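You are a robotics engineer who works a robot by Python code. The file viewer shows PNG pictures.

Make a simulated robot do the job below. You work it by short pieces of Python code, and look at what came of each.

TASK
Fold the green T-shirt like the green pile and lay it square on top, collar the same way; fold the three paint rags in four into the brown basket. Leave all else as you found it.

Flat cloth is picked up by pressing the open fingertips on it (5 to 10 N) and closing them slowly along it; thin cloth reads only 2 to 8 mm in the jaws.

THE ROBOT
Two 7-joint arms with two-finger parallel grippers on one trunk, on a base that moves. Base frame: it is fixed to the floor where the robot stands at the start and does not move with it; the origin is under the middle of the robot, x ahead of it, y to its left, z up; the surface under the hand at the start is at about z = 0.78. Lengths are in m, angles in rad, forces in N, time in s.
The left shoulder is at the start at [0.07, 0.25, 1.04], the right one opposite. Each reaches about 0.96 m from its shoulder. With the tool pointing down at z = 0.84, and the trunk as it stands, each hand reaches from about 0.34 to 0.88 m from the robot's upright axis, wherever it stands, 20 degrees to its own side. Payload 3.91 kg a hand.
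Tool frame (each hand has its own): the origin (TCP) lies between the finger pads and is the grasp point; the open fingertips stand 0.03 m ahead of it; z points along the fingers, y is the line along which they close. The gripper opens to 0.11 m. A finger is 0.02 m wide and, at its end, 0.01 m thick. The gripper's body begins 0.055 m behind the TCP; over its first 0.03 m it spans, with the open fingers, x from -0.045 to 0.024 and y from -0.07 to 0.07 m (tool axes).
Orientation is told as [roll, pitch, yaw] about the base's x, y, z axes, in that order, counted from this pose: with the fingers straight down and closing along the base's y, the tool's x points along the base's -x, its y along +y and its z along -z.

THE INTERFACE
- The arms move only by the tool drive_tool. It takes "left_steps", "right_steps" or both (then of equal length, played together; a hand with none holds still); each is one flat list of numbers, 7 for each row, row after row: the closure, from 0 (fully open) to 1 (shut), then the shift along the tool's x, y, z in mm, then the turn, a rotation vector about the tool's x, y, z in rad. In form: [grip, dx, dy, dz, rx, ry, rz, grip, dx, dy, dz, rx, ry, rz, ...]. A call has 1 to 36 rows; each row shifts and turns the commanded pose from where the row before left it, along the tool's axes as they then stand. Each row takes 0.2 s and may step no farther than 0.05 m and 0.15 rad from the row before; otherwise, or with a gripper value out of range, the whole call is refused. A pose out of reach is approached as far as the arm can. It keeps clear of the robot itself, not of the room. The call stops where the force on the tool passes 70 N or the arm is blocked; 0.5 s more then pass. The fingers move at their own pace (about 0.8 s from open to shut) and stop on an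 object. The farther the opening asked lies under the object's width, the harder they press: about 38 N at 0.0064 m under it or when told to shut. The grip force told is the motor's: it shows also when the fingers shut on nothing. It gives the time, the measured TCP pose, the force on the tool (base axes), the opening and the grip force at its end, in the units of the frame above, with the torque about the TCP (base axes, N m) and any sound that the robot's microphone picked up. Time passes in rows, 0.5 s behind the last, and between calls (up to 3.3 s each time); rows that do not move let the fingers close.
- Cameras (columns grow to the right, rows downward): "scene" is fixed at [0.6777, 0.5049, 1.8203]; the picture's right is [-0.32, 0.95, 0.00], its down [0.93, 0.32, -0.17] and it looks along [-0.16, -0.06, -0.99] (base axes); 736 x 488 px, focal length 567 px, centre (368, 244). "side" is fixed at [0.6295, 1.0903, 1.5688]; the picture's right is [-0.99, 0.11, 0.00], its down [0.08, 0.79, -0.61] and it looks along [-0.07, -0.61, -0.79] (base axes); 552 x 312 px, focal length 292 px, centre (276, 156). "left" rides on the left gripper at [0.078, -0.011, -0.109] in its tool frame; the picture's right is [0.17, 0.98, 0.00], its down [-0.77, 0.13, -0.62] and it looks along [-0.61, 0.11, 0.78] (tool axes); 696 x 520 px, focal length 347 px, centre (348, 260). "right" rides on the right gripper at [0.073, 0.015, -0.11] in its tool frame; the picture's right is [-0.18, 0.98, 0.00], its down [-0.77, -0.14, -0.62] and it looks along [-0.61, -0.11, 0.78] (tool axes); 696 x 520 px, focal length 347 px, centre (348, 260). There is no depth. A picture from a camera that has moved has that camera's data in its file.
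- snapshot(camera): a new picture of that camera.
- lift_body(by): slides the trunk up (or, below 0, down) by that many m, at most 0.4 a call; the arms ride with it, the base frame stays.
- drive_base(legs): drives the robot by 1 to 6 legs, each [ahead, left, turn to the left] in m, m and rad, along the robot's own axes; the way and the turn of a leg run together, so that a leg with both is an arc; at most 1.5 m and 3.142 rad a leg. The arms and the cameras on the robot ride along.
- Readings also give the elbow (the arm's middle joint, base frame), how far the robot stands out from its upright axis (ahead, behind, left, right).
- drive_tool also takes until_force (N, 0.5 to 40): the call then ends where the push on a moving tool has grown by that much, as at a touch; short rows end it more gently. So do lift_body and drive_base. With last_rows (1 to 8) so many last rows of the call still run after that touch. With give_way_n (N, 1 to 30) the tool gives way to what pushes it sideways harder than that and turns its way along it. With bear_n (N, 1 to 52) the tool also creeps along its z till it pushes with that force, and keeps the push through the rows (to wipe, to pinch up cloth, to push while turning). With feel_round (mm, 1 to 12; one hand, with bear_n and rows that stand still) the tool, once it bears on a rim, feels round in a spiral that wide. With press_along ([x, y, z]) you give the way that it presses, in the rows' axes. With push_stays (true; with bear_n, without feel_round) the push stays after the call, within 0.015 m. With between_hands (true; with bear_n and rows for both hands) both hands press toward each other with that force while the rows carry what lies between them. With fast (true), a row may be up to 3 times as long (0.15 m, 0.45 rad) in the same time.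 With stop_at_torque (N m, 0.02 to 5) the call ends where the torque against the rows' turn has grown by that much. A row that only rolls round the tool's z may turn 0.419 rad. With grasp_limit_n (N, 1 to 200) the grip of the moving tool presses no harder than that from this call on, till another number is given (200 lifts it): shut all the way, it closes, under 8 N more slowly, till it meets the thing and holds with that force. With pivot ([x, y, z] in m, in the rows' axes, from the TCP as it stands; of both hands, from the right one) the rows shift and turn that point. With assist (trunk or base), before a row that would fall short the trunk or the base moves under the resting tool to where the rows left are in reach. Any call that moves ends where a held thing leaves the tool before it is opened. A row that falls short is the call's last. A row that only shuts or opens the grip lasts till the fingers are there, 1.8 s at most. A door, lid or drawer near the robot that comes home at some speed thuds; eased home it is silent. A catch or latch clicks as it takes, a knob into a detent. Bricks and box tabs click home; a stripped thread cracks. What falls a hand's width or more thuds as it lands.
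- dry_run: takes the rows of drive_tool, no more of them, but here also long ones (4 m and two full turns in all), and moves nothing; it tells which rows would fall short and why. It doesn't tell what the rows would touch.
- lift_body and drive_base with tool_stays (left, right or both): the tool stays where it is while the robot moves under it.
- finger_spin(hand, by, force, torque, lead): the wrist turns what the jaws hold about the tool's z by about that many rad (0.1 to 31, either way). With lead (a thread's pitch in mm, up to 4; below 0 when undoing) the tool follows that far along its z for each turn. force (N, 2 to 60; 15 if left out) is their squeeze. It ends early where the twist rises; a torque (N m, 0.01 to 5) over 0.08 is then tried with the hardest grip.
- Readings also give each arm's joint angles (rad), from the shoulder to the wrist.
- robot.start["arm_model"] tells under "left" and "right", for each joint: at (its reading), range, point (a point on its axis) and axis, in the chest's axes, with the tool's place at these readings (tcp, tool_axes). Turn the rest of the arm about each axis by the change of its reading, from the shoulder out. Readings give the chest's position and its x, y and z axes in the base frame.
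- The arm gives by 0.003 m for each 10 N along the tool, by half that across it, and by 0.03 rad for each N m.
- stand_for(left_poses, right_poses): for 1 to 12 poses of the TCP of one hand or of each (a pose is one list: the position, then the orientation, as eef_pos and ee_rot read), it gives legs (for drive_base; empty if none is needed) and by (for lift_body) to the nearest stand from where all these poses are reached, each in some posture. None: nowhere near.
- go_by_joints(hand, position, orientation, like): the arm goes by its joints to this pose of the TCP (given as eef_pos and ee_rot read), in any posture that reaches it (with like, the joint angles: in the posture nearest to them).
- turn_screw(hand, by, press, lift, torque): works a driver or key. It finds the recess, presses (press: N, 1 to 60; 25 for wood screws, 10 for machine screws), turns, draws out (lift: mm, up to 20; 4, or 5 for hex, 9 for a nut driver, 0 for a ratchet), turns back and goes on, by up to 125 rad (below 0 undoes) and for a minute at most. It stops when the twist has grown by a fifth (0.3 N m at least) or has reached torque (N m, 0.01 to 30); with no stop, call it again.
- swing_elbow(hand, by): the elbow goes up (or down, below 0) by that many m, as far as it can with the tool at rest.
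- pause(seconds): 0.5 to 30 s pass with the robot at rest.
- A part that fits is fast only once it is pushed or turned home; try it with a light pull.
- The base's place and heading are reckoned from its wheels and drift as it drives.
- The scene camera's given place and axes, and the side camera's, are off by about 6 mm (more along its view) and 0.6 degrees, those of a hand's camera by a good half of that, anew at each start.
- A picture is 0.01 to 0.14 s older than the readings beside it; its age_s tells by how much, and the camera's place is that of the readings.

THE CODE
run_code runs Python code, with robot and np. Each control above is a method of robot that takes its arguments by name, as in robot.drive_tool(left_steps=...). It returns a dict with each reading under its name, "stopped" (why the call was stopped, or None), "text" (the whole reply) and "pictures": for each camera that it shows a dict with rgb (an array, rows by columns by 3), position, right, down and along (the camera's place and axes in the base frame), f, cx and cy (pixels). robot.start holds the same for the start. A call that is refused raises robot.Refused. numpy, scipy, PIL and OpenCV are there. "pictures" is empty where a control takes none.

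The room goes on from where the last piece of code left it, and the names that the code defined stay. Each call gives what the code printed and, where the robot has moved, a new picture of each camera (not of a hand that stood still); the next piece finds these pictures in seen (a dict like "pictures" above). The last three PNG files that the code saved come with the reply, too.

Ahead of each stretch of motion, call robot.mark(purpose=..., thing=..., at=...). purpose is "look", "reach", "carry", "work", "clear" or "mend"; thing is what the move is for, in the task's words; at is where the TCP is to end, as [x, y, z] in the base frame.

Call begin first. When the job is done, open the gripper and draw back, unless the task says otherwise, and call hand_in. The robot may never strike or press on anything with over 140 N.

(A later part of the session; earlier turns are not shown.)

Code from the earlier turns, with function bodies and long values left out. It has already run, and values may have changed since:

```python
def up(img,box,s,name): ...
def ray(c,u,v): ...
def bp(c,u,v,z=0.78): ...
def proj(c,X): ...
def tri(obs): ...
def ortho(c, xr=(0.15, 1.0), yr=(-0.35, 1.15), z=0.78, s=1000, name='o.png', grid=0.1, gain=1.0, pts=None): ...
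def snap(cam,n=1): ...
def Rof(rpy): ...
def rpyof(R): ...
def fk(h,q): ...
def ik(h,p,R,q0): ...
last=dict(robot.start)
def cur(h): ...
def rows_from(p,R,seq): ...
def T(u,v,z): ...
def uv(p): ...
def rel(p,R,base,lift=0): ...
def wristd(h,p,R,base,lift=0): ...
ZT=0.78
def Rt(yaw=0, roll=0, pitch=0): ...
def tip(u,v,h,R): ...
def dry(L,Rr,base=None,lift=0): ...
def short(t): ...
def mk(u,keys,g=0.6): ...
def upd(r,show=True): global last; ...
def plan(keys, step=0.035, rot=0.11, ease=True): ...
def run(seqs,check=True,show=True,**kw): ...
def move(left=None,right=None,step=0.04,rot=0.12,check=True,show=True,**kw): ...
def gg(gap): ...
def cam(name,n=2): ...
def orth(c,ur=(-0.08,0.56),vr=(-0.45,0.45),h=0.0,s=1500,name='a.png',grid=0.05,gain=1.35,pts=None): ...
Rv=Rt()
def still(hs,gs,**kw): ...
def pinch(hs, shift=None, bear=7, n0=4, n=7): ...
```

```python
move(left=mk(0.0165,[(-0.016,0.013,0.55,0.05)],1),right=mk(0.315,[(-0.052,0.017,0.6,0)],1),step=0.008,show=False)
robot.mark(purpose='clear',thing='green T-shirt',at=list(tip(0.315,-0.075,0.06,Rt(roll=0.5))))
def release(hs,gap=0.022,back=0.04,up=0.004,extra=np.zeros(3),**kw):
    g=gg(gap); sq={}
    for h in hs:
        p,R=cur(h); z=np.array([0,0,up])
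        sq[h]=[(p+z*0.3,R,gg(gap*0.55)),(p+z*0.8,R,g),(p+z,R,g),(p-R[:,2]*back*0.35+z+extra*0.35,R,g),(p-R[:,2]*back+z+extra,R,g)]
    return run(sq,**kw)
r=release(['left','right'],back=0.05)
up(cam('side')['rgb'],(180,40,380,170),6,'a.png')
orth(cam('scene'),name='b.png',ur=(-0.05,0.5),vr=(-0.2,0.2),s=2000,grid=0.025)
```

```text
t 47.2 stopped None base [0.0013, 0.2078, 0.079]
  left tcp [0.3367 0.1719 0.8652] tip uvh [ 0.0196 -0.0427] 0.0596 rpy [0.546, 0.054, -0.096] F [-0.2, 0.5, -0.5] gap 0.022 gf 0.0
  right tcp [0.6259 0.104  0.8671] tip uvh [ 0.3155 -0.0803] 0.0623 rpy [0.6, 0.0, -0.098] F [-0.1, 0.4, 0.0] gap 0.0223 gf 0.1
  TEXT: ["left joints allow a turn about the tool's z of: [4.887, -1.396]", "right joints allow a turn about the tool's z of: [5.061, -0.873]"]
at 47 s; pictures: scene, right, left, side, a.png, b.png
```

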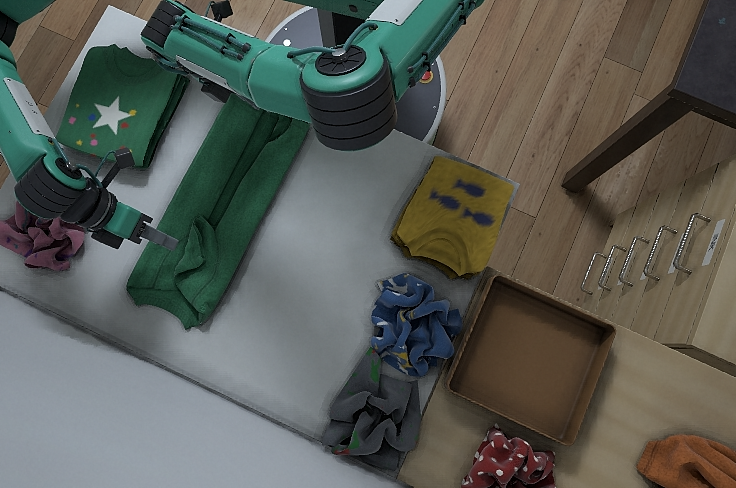

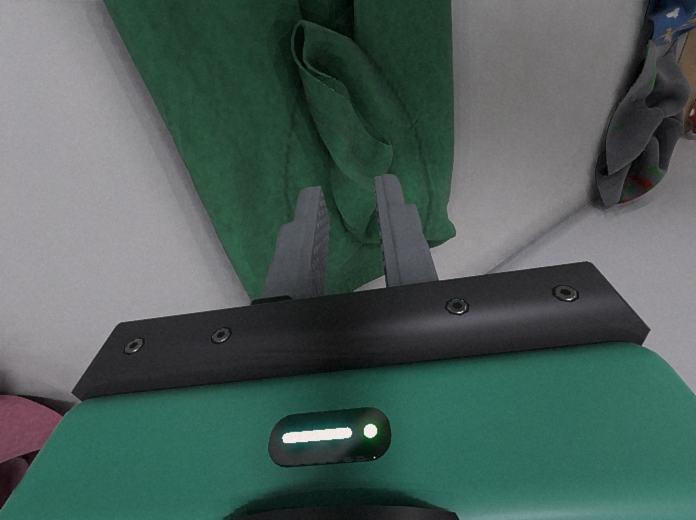

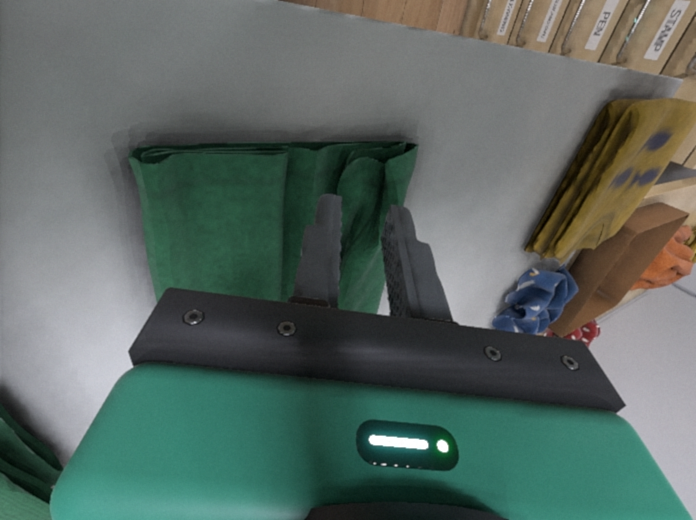

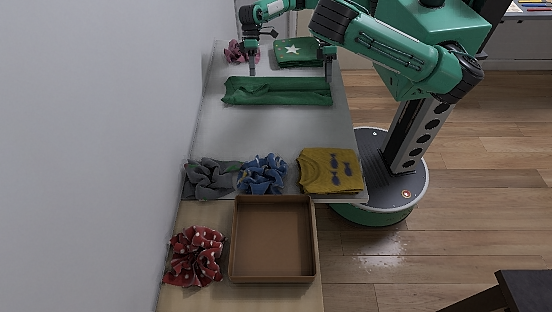

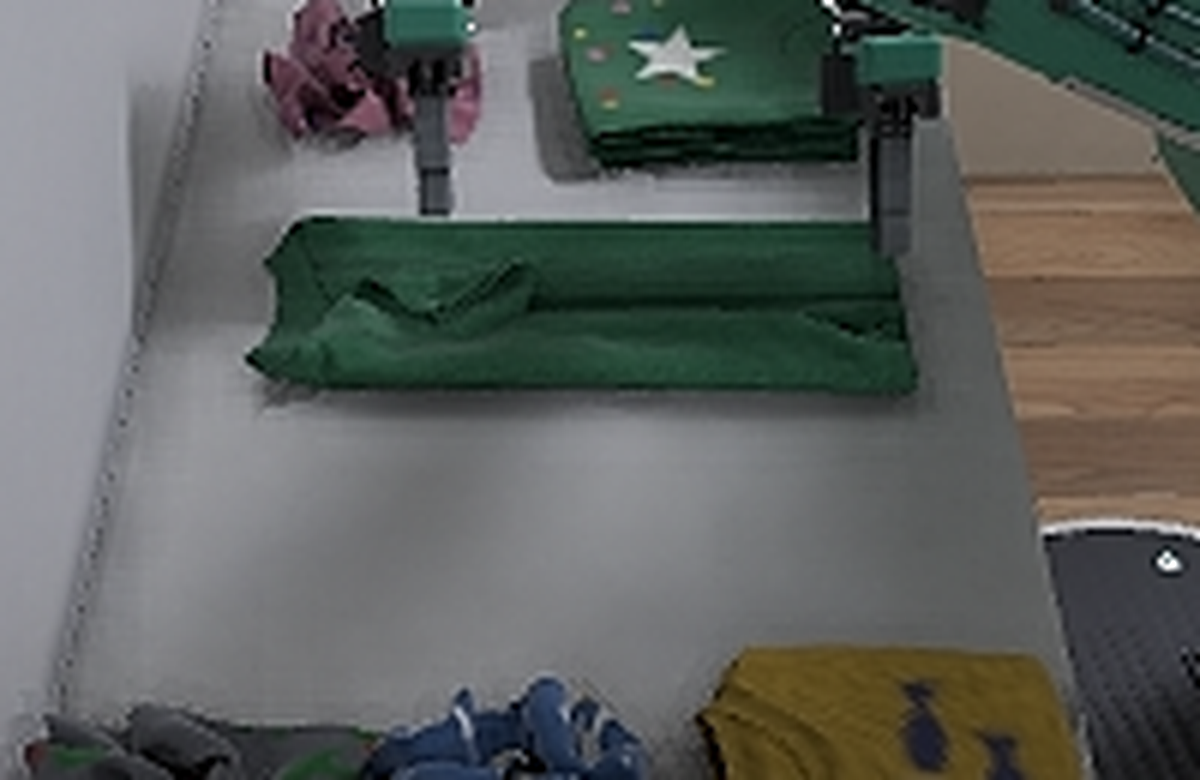

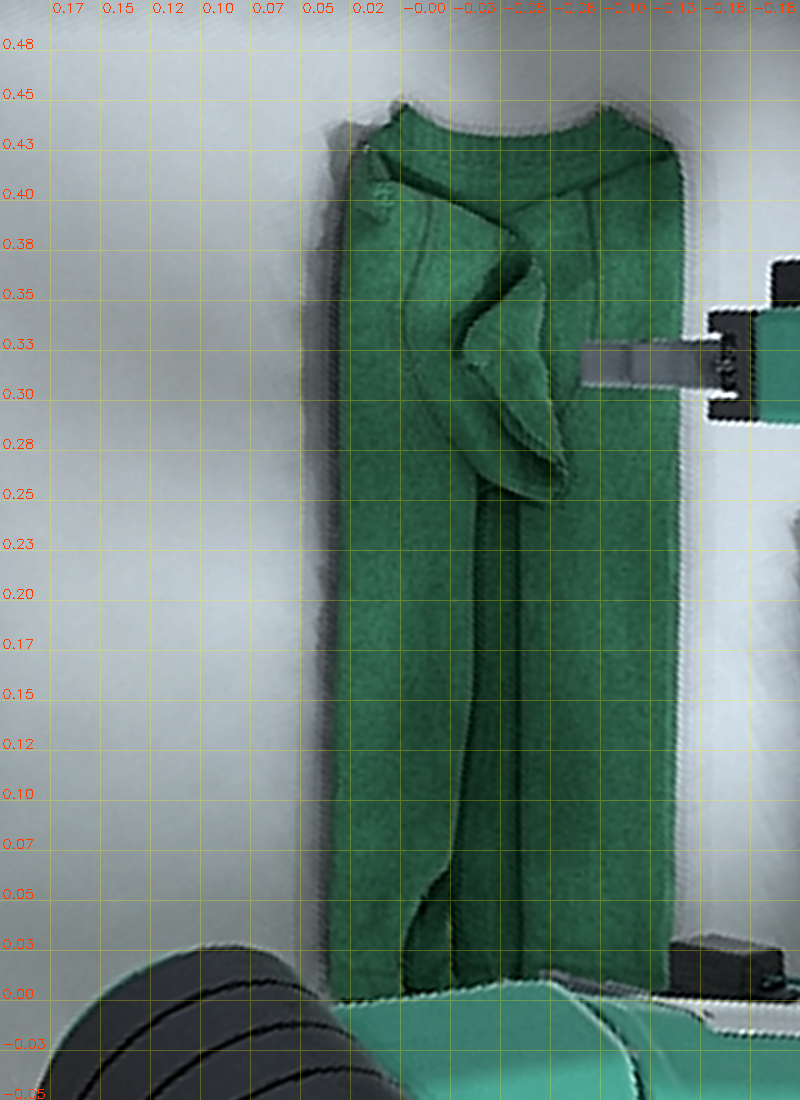

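```python
cr=cam('right',4); cs=cam('scene',4); cd=cam('side',4)
up(np.clip(cr['rgb']*1.7,0,255),(250,0,490,280),4,'a.png')
up(np.clip(cs['rgb']*1.7,0,255),(150,200,240,335),8,'b.png')
def hemkeys(v,yaw,g=0.5,roll=0):
    return [(tip(u,v,h,Rt(yaw=yaw,roll=roll)),Rt(yaw=yaw,roll=roll),g) for u,h in [(0.03,0.07),(0.03,0.005),(0.12,0.12),(0.22,0.19),(0.33,0.11),(0.42,0.02),(0.42,0.08),(0.24,0.06),(0.24,0.01),(0.24,0.25)]]
for yl,yr,ro in [(-np.pi/2,np.pi/2,0),(-np.pi/2,-np.pi/2,0),(-np.pi/2,-np.pi/2,0.15),(-np.pi/2,np.pi/2,0.1)]:
    print(round(yl,2),round(yr,2),ro,dry(hemkeys(0.02,yl,roll=-ro),hemkeys(-0.118,yr,roll=ro)))
print(last['left_joint angles'],last['right_joint angles'])
```

```text
-1.57 1.57 0 right hand would fall short: row 4, 5, 6, 7, 8, 9, 10 (row 4: joint 6, 7 at its end (1 is at the shoulder); short by 0.103 m and 0.0 rad; another posture of the arm reaches the last pose; with assist the robot looks for a place from which the rows are in reach)
-1.57 -1.57 0 every row is in reach
-1.57 -1.57 0.15 right hand would fall short: row 1, 2 (row 1: joint 4 at its end (1 is at the shoulder); short by 0.01 m and 0.052 rad; another posture of the arm reaches the last pose; with assist the robot looks for a place from which the rows are in reach)
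-1.57 1.57 0.1 right hand would fall short: row 4, 5, 6, 7, 8, 9, 10 (row 4: joint 6, 7 at its end (1 is at the shoulder); short by 0.121 m and 0.0 rad; another posture of the arm reaches the last pose; with assist the robot looks for a place from which the rows are in reach)
[2.007, -0.197, -1.88, 1.904, 2.04, -1.609, 1.731] [1.243, 0.803, -1.154, 1.758, -1.473, 1.255, -2.098]
at 47 s; pictures: scene, side, a.png, b.png
```

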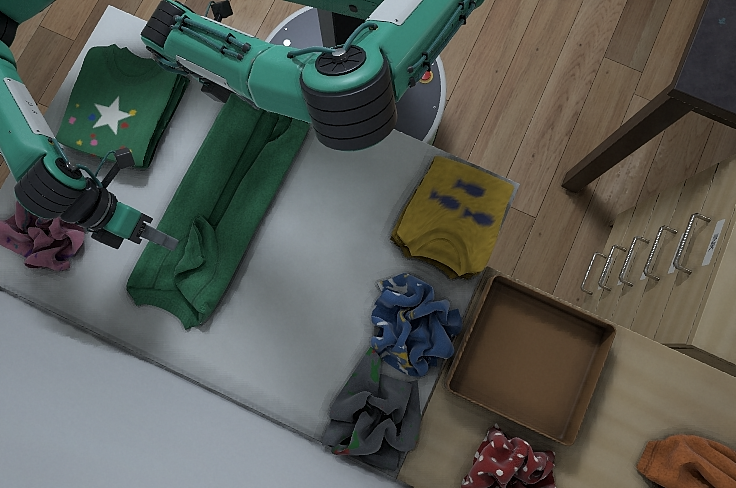

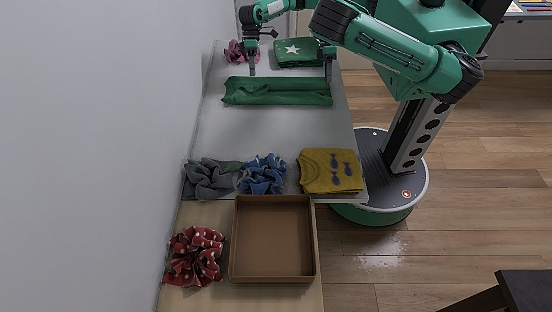

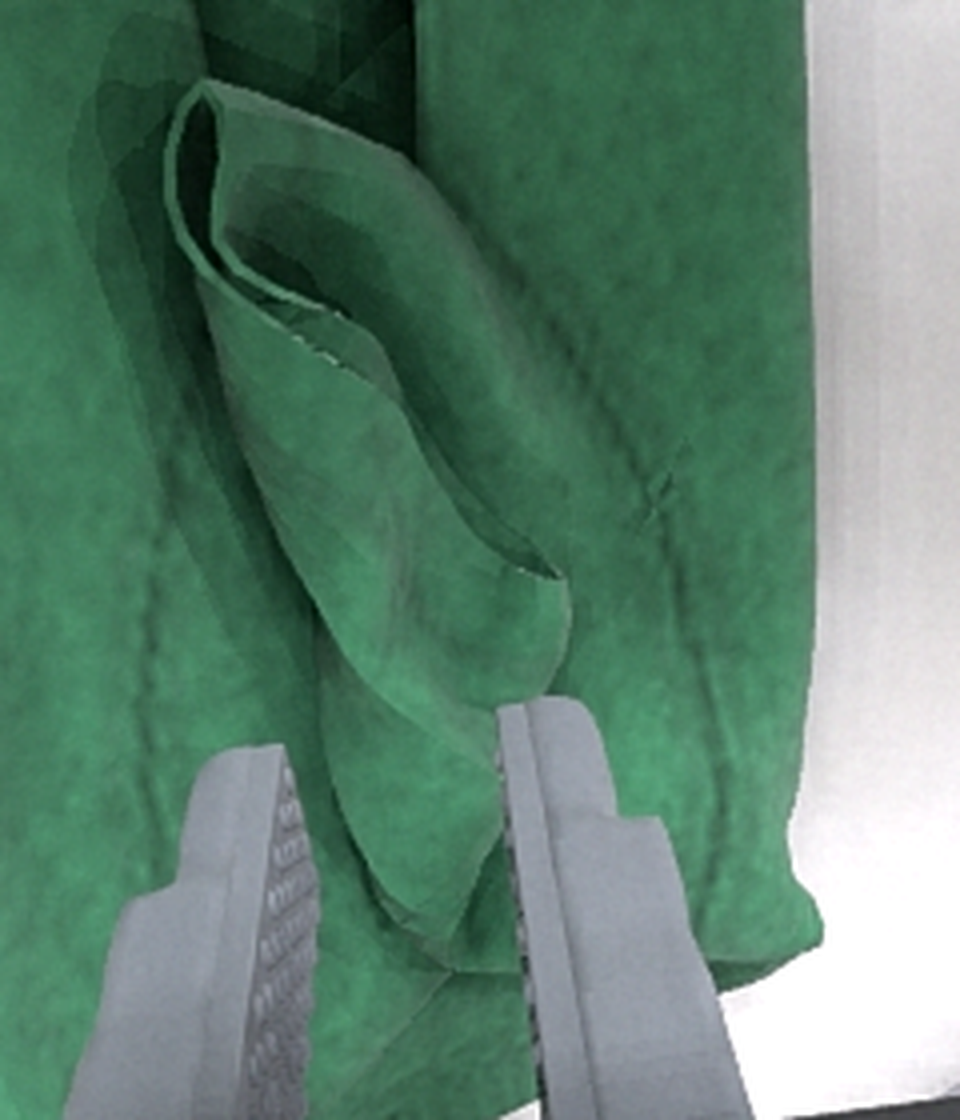

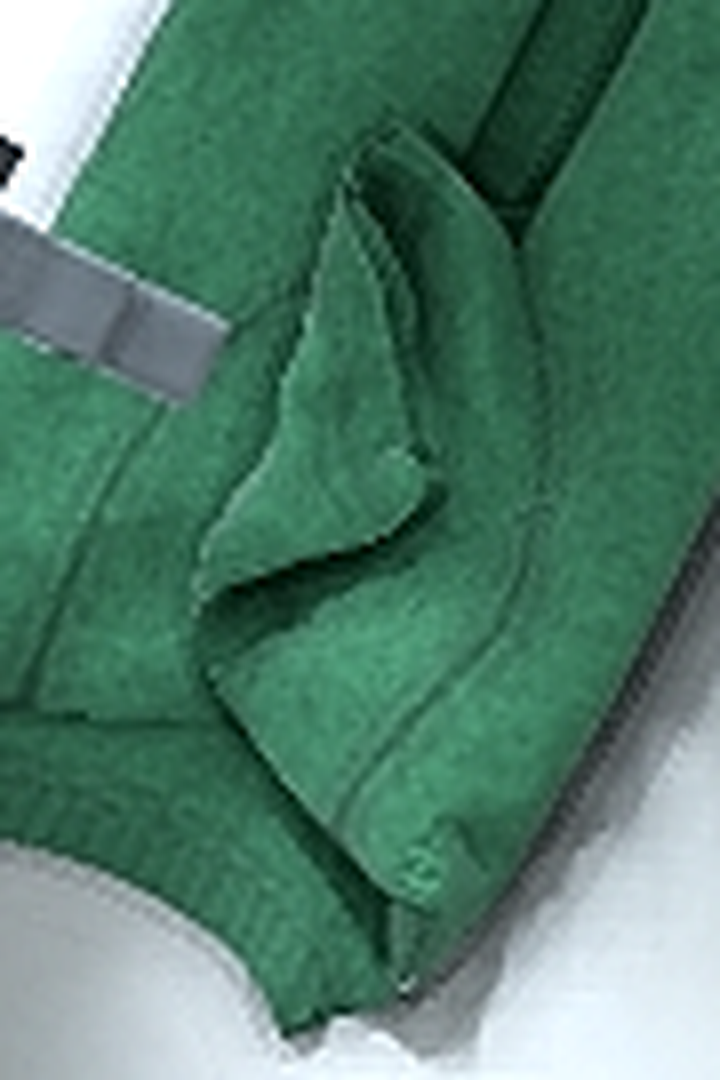

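```python
def tuv(obs):
    X,e=tri(obs); return np.round(np.r_[uv(X),X[2]-ZT],4),e
for nm,a,b in [('tip',(390.3,144.3),(203.7,258.3)),('low corner',(301,19.7),(198.3,214.7)),('armpit',(352.2,39.2),(214,230.6)),('top edge bend',(250+440/4,965/4),(150+205/8,200+670/8))]:
    print(nm,tuv([(cr,*a),(cs,*b)]))
```

```text
tip (array([ 0.3193, -0.0248,  0.0222]), [array([ 0.2, -1.1]), array([-0.3,  0.2])])
low corner (array([ 0.2506, -0.0688,  0.0275]), [array([0.2, 1.7]), array([ 0.2, -0.3])])
armpit (array([ 0.2643, -0.0343,  0.0118]), [array([0. , 0.9]), array([ 0.1, -0.1])])
top edge bend (array([ 0.3813, -0.0526,  0.0127]), [array([0. , 0.1]), array([0., 0.])])
at 47 s; pictures: none, as the robot has not moved
```

```python
def K(u,v,h,g,yaw=0,roll=0,pitch=0):
    R=Rt(yaw,roll,pitch); return (tip(u,v,h,R),R,g)
Y=-np.pi/2
robot.mark(purpose='work',thing='green T-shirt',at=list(tip(0.322,-0.118,0.014,Rv)))
gl=gg(0.052)
L=[K(0.02,-0.01,0.075,0.7,Y*0.3,0.3),K(0.022,0.015,0.075,0.6,Y*0.6,0.1),K(0.022,0.02,0.07,gl,Y*0.7,0.05),K(0.022,0.022,0.065,gl,Y*0.85,0),K(0.022,0.022,0.06,gl,Y,-0.05),K(0.022,0.022,0.06,gl,Y,-0.05)]
Rr=[K(0.321,-0.035,0.06,1,0,0.25),K(0.322,-0.004,0.035,1,0,0),K(0.322,-0.008,0.016,1,0,0),K(0.324,-0.06,0.0145,1,0,0),K(0.326,-0.112,0.014,1,0,0),K(0.32,-0.125,0.05,1,0,0)]
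r=move(left=L,right=Rr,step=0.018)
up(cam('side')['rgb'],(180,40,380,170),6,'a.png')
orth(cam('scene'),name='b.png',ur=(-0.05,0.5),vr=(-0.2,0.2),s=2000,grid=0.025)
```

```text
t 51.7 stopped None base [0.0013, 0.2078, 0.079]
  left tcp [0.3452 0.2538 0.8705] tip uvh [0.0215 0.0224] 0.0605 rpy [0.002, -0.054, -1.675] F [-0.9, -0.2, -0.2] gap 0.0521 gf 0.0
  right tcp [0.6269 0.0764 0.8601] tip uvh [ 0.3193 -0.1247] 0.0501 rpy [0.0, -0.002, -0.098] F [-0.2, 0.2, -0.4] gap 0.0 gf 29.5
  TEXT: ["left joints allow a turn about the tool's z of: [3.142, -3.665]", "right joints allow a turn about the tool's z of: [5.061, -1.047]"]
at 52 s; pictures: scene, right, left, side, a.png, b.png
```

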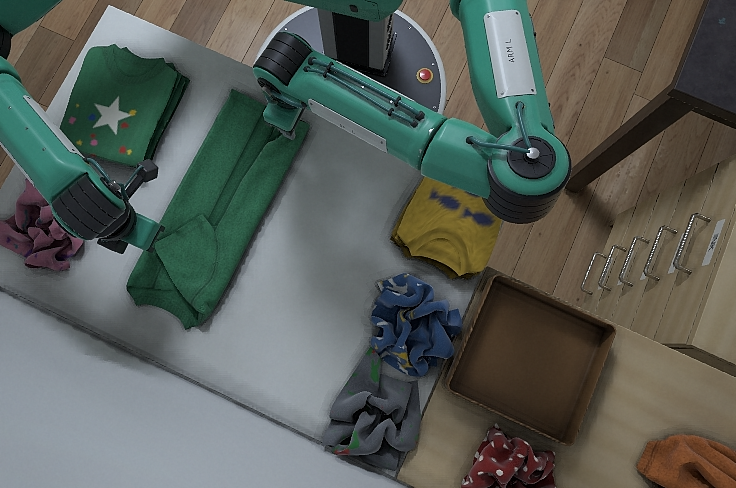

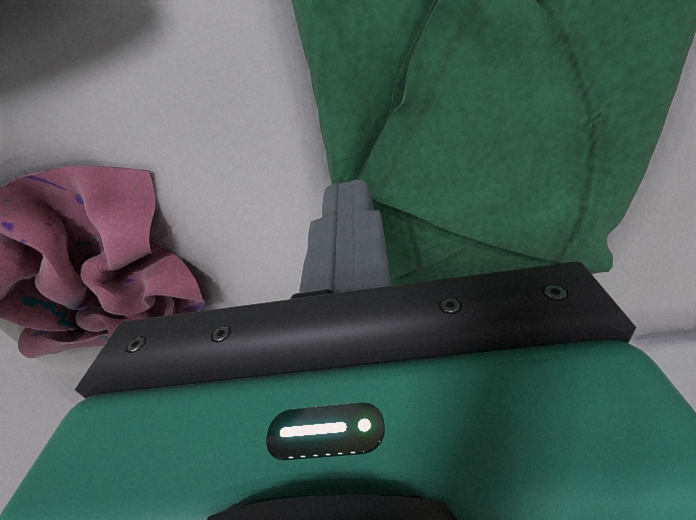

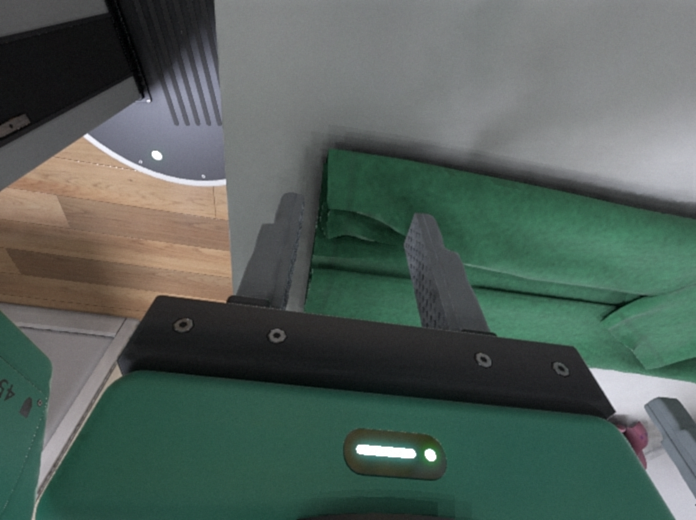

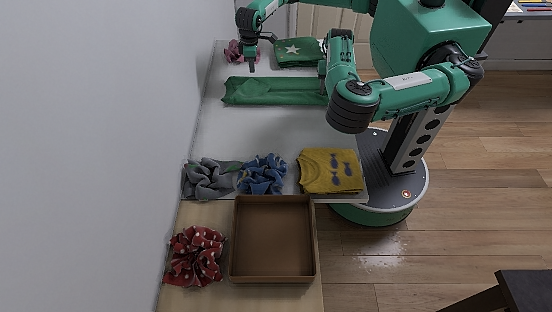

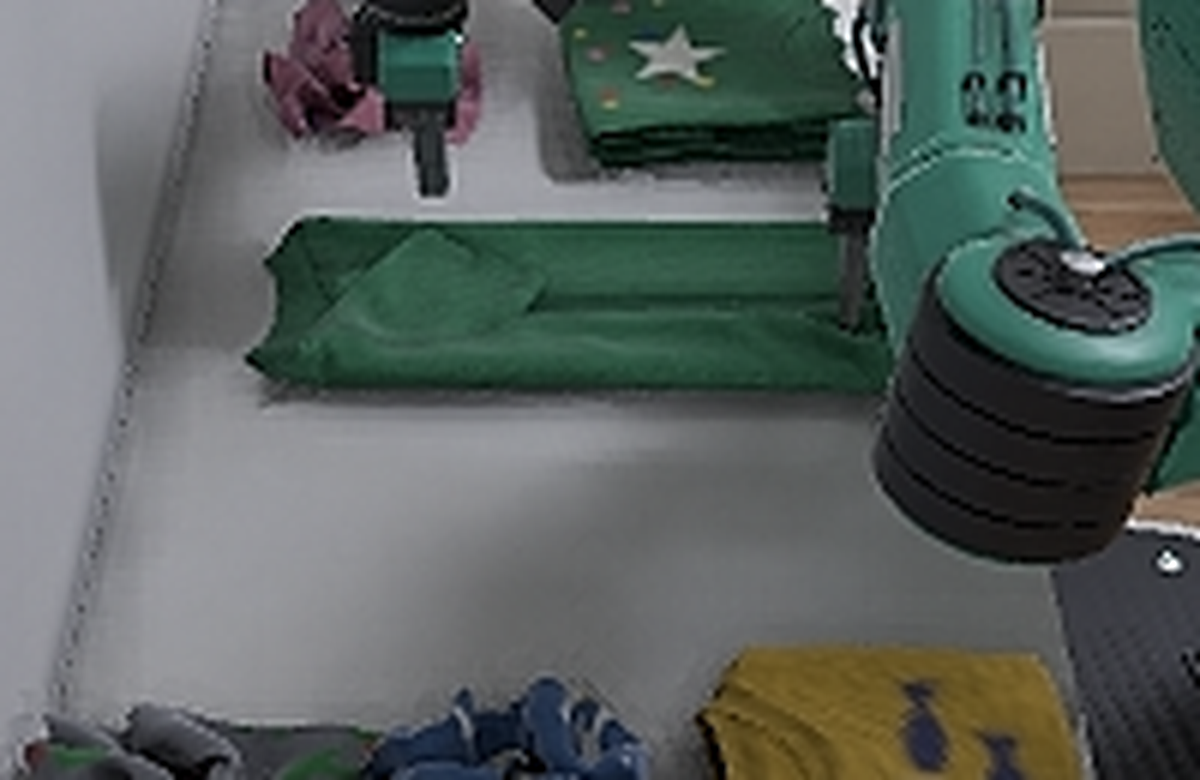

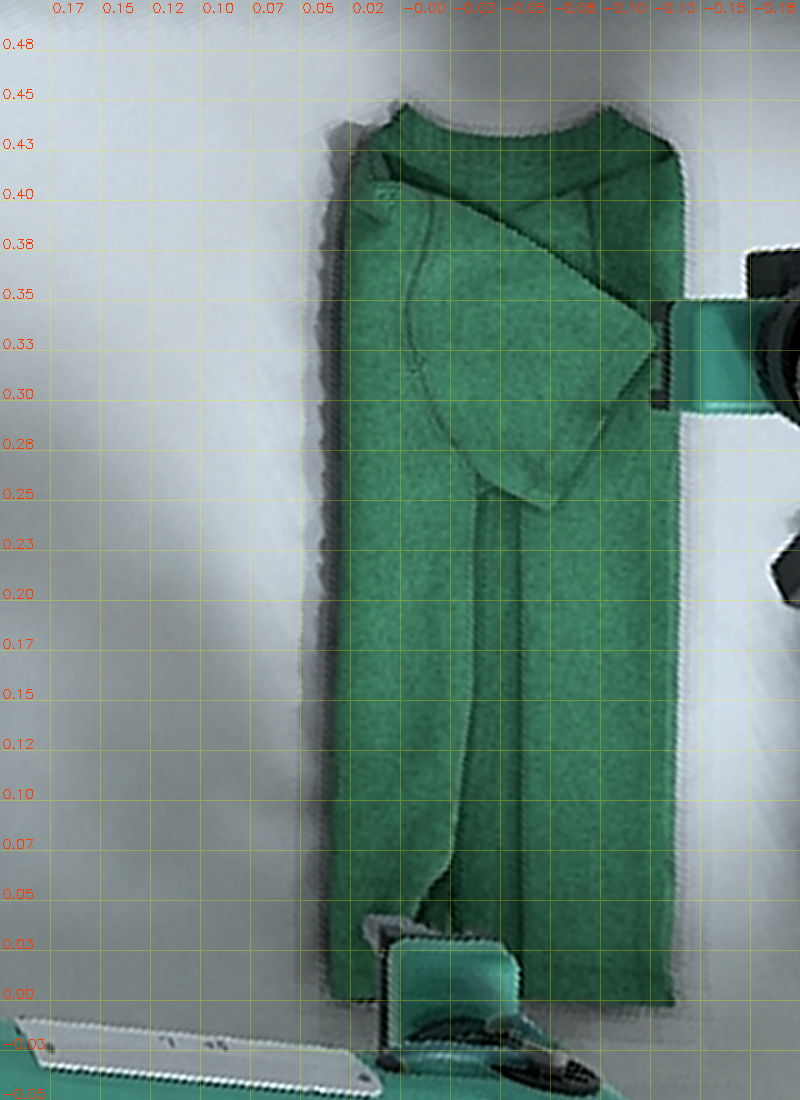

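```python
g=gg(0.047); vL,vR=0.019,-0.119
L=[K(0.028,0.022,0.05,g,Y,-0.05),K(0.031,vL+0.001,0.035,g,Y,-0.05),K(0.031,vL,0.009,g,Y,-0.05)]
Rr=[K(0.17,-0.135,0.075,0.7,Y*0.6,0.03),K(0.04,-0.122,0.04,g,Y,0.05),K(0.031,vR,0.009,g,Y,0.05)]
t=dry(L+[K(0.009,vL,0.004,g,Y,-0.05),K(0.012,vL,0.03,g,Y,-0.05),K(0.1,vL,0.13,g,Y,-0.05),K(0.21,vL,0.19,g,Y,-0.05),K(0.415,vL,0.02,g,Y,-0.05)],
      Rr+[K(0.009,vR,0.004,g,Y,0.05),K(0.012,vR,0.03,g,Y,0.05),K(0.1,vR,0.13,g,Y,0.05),K(0.21,vR,0.19,g,Y,0.05),K(0.415,vR,0.02,g,Y,0.05)])
print(t)
if 'every row' in t:
    robot.mark(purpose='reach',thing='green T-shirt',at=list(Rr[-1][0]))
    move(left=L,right=Rr,step=0.035)
    r=pinch(['left','right'],{'left':-20,'right':-20},n=8)
```

```text
right hand would fall short: row 4, 5 (row 4: joint 4 at its end (1 is at the shoulder); short by 0.013 m and 0.0 rad; another posture of the arm reaches the last pose; with assist the robot looks for a place from which the rows are in reach)
at 52 s; pictures: scene, side
```

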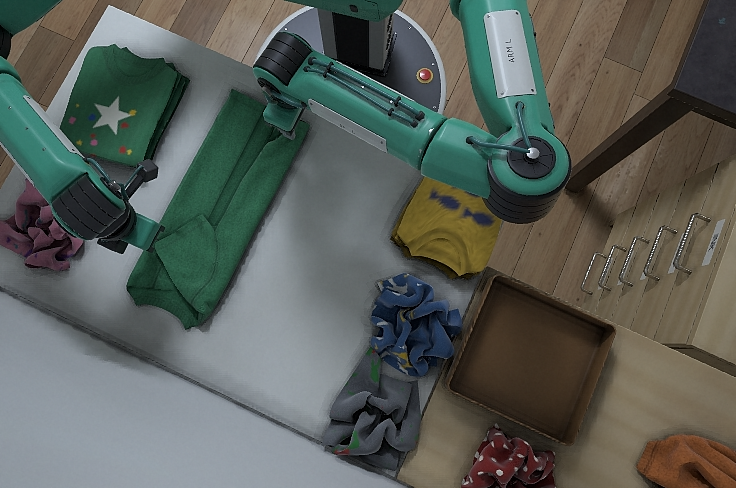

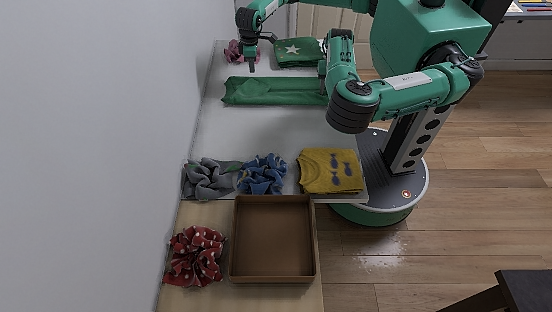

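```python
t=dry(L+[K(0.029,vL,0.004,g,Y,-0.05),K(0.035,vL,0.03,g,Y,-0.05),K(0.12,vL,0.13,g,Y,-0.05),K(0.23,vL,0.19,g,Y,-0.05),K(0.435,vL,0.02,g,Y,-0.05,-0.1)],
      Rr+[K(0.029,vR,0.004,g,Y,0.05),K(0.035,vR,0.03,g,Y,0.05),K(0.12,vR,0.13,g,Y,0.05),K(0.23,vR,0.19,g,Y,0.05),K(0.435,vR,0.02,g,Y,0.05,-0.1)])
print(t)
if 'every row' in t:
    robot.mark(purpose='reach',thing='green T-shirt',at=list(Rr[-1][0]))
    move(left=L,right=Rr,step=0.035)
    r=pinch(['left','right'],n=8)
```

```text
every row is in reach
t 55.4 stopped None base [0.0013, 0.2078, 0.079]
  left tcp [0.3545 0.2496 0.8186] tip uvh [0.0311 0.0192] 0.0086 rpy [0.0, -0.051, -1.667] F [-1.0, 0.0, 0.3] gap 0.0474 gf 0.1
  right tcp [0.3403 0.1099 0.8187] tip uvh [ 0.0307 -0.1182] 0.0087 rpy [-0.002, 0.047, -1.674] F [-0.5, -0.4, 0.4] gap 0.0459 gf 0.0
  TEXT: ["left joints allow a turn about the tool's z of: [3.142, -2.793]", "right joints allow a turn about the tool's z of: [2.618, -3.316]"]
pressed 0 [('left', [0.0, 0.2, 7.2], np.float64(0.0042)), ('right', [0.1, 0.5, 5.1], np.float64(0.0057))]
t 65.1 stopped None base [0.0013, 0.2078, 0.079]
  left tcp [0.3539 0.249  0.8146] tip uvh [0.0308 0.0188] 0.0046 rpy [0.007, -0.044, -1.67] F [-0.7, -0.2, 7.6] gap 0.0077 gf 18.4
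  right tcp [0.3402 0.11   0.8157] tip uvh [ 0.0306 -0.1178] 0.0058 rpy [-0.002, 0.058, -1.674] F [-0.2, 0.2, 7.1] gap 0.0071 gf 14.5
  TEXT: ["left joints allow a turn about the tool's z of: [3.142, -2.793]", "right joints allow a turn about the tool's z of: [2.618, -3.316]"]
at 65 s; pictures: scene, right, left, side
```

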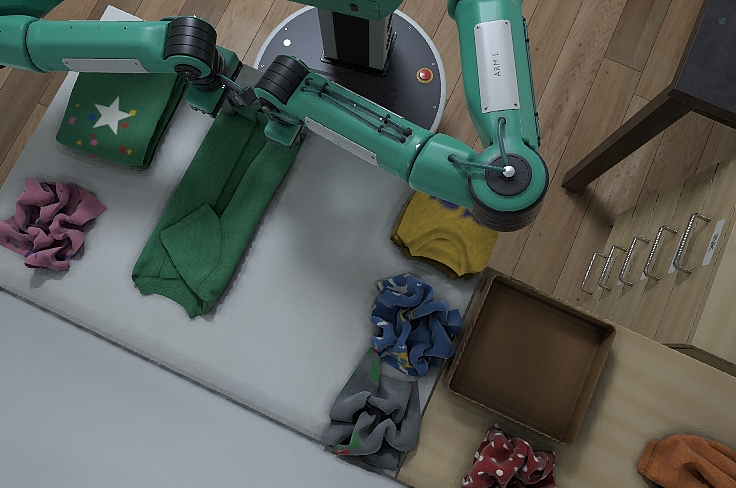

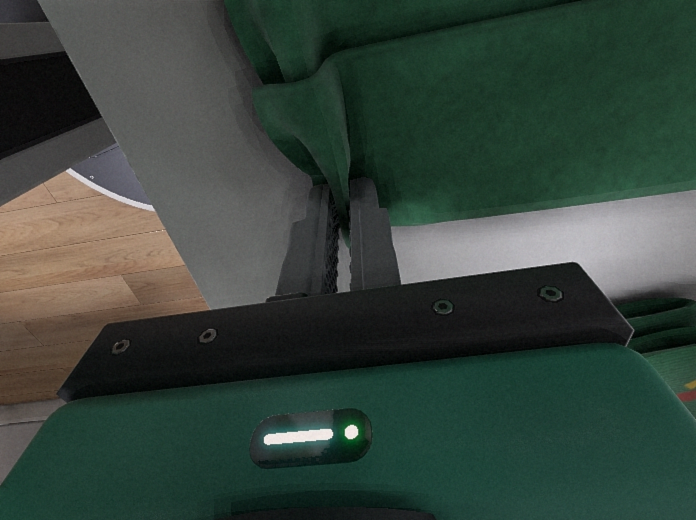

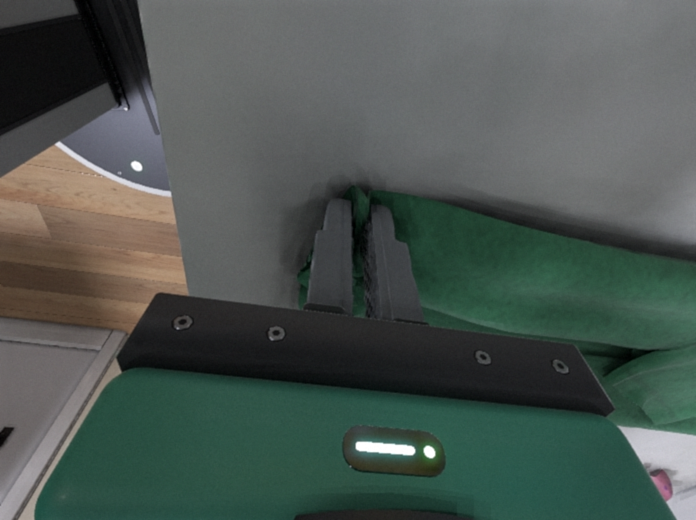

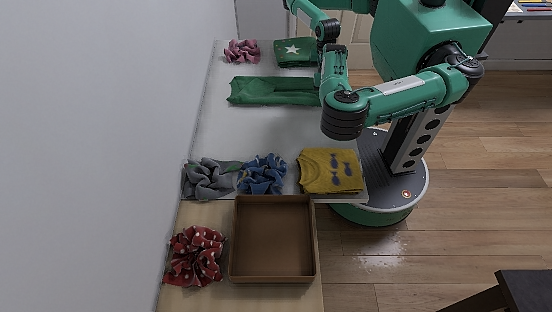

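```python
orth(cam('scene'),name='c.png',ur=(-0.05,0.5),vr=(-0.2,0.2),s=2000,grid=0.025)
path=[(0.034,0.022,0),(0.058,0.065,0),(0.115,0.125,0.03),(0.205,0.155,0.1),(0.29,0.115,0.2),(0.343,0.055,0.28),(0.358,0.026,0.3)]
L=[K(u,vL,h,1,Y,-0.05,p) for u,h,p in path]; Rr=[K(u,vR,h,1,Y,0.05,p) for u,h,p in path]
robot.mark(purpose='work',thing='green T-shirt',at=list(Rr[-1][0]))
r=move(left=L,right=Rr,step=0.024)
up(cam('side')['rgb'],(180,40,380,170),6,'a.png')
orth(cam('scene'),name='b.png',ur=(-0.05,0.5),vr=(-0.2,0.2),s=2000,grid=0.025)
```

```text
t 69.8 stopped None base [0.0013, 0.2078, 0.079]
  left tcp [0.689  0.217  0.8308] tip uvh [0.3583 0.0198] 0.0222 rpy [-0.302, -0.052, -1.654] F [-1.4, 0.0, 1.0] gap 0.0071 gf 15.8
  right tcp [0.6746 0.0758 0.8331] tip uvh [ 0.358  -0.1193] 0.0244 rpy [-0.297, 0.04, -1.681] F [-0.7, -0.4, 0.2] gap 0.0071 gf 14.4
  TEXT: ["left joints allow a turn about the tool's z of: [1.92, -4.014]", "right joints allow a turn about the tool's z of: [3.665, -2.269]"]
at 70 s; pictures: scene, right, left, side, c.png, a.png, b.png
```

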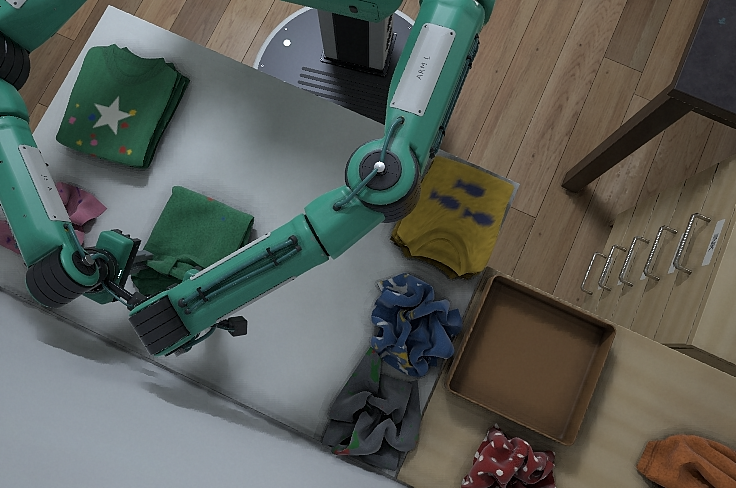

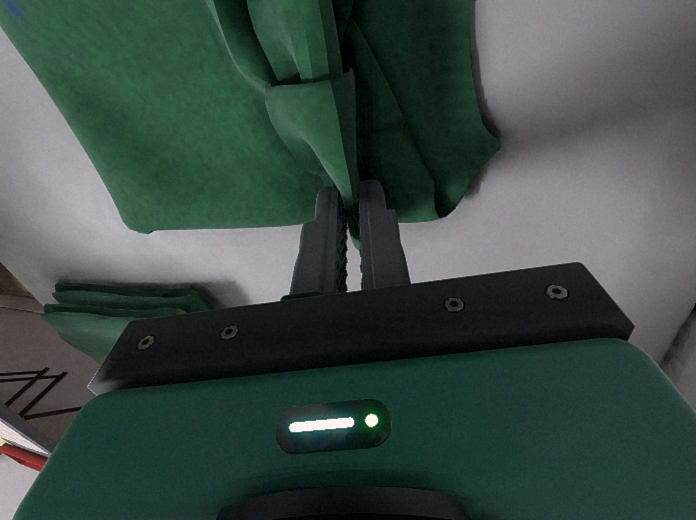

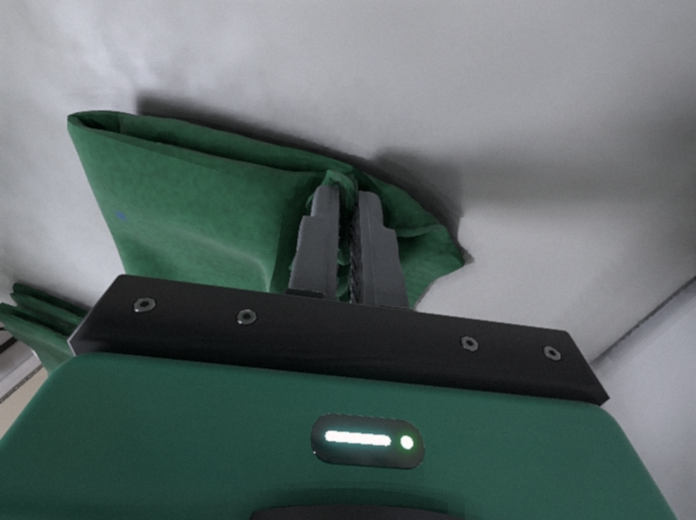

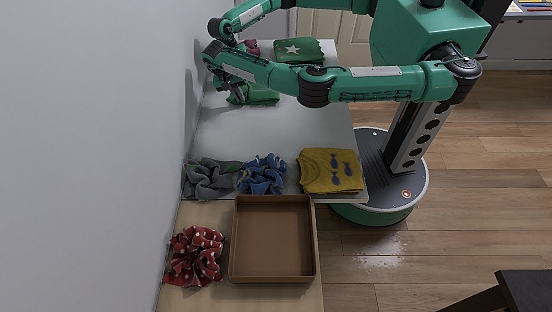

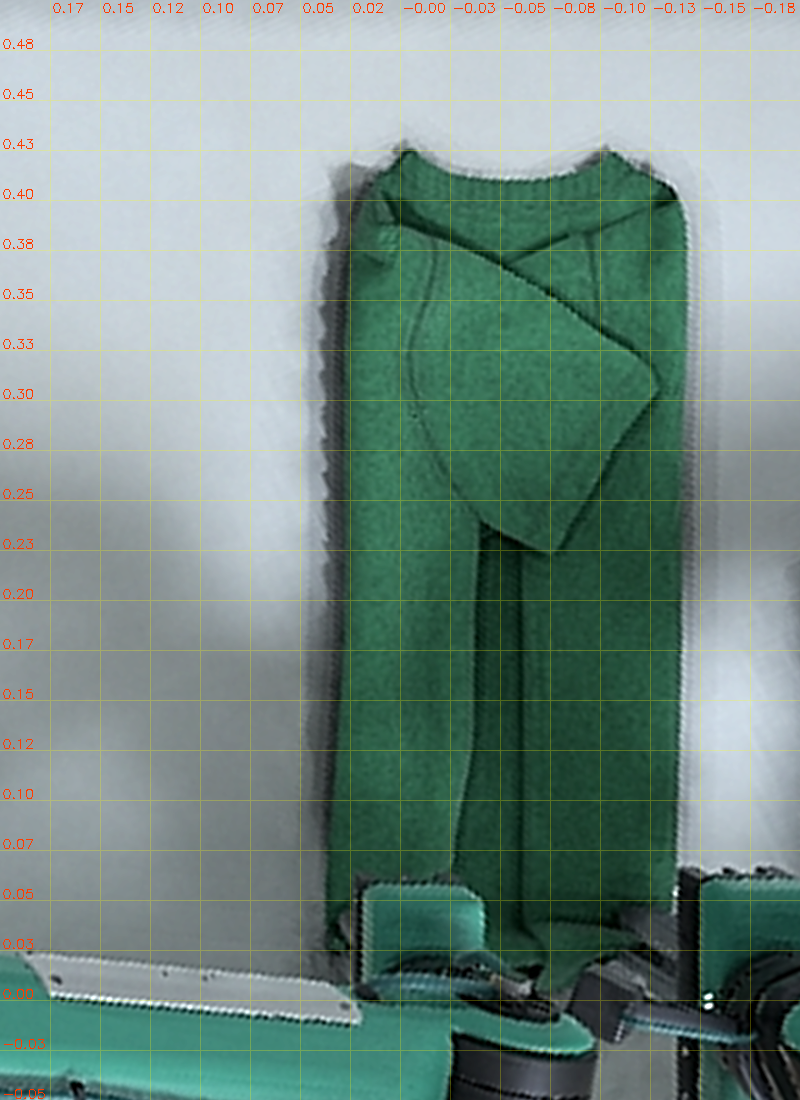

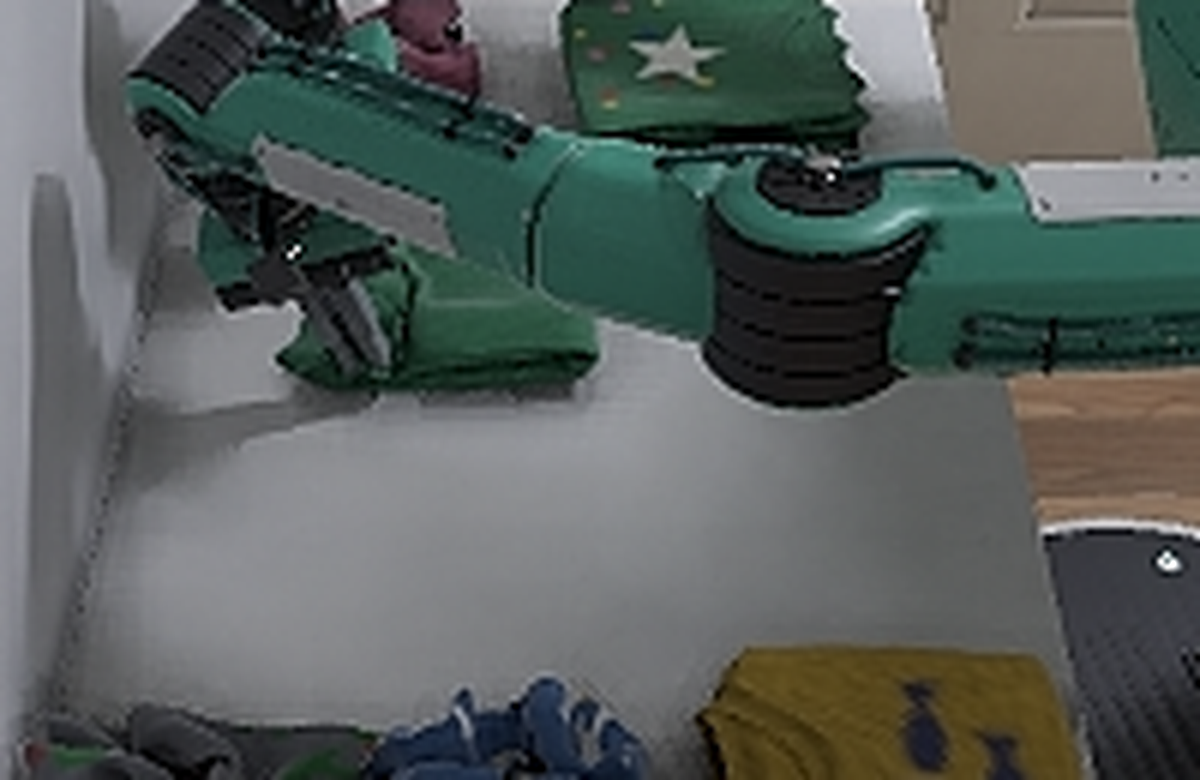

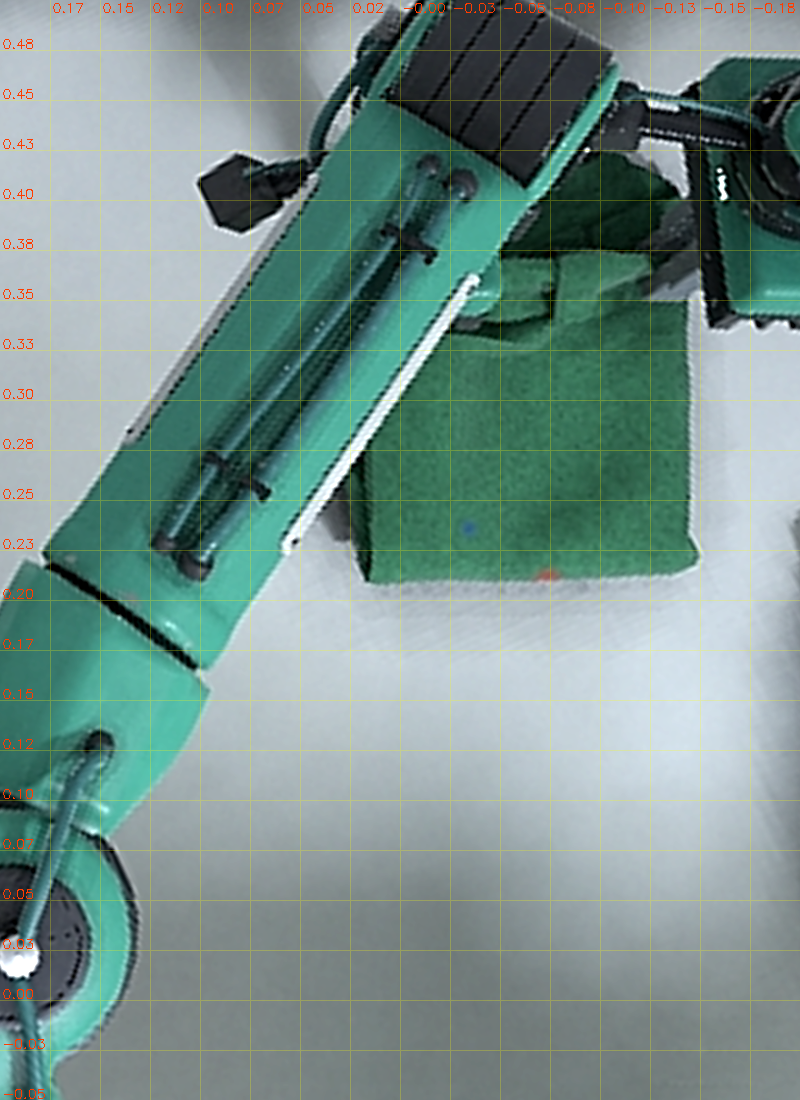

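```python
robot.mark(purpose='clear',thing='green T-shirt',at=list(K(0.33,vR,0.06,1,Y,0.05,0)[0]))
g=gg(0.026)
path=[(0.354,0.024,0.3,1),(0.354,0.026,0.3,gg(0.017)),(0.354,0.027,0.3,g),(0.354,0.028,0.3,g),(0.358,0.042,0.27,g),(0.358,0.06,0.18,g),(0.34,0.07,0.08,g),(0.32,0.065,0.0,g)]
r=run({'left':[K(u,vL,h,gq,Y,-0.05,p) for u,h,p,gq in path],'right':[K(u,vR,h,gq,Y,0.05,p) for u,h,p,gq in path]})
up(cam('side')['rgb'],(180,40,380,170),6,'a.png')
orth(cam('scene'),name='b.png',ur=(0.15,0.5),vr=(-0.2,0.15),s=2500,grid=0.025)
```

```text
t 72.6 stopped None base [0.0013, 0.2078, 0.079]
  left tcp [0.642  0.2207 0.8765] tip uvh [0.3199 0.019 ] 0.0665 rpy [-0.005, -0.047, -1.669] F [-1.1, 0.0, 0.4] gap 0.0257 gf 0.0
  right tcp [0.6283 0.0816 0.8755] tip uvh [ 0.3201 -0.1177] 0.0655 rpy [-0.003, 0.054, -1.67] F [-0.1, -0.2, -0.3] gap 0.0257 gf 0.1
  TEXT: ["left joints allow a turn about the tool's z of: [2.269, -3.665]", "right joints allow a turn about the tool's z of: [3.316, -2.443]"]
at 73 s; pictures: scene, right, left, side, a.png, b.png
```

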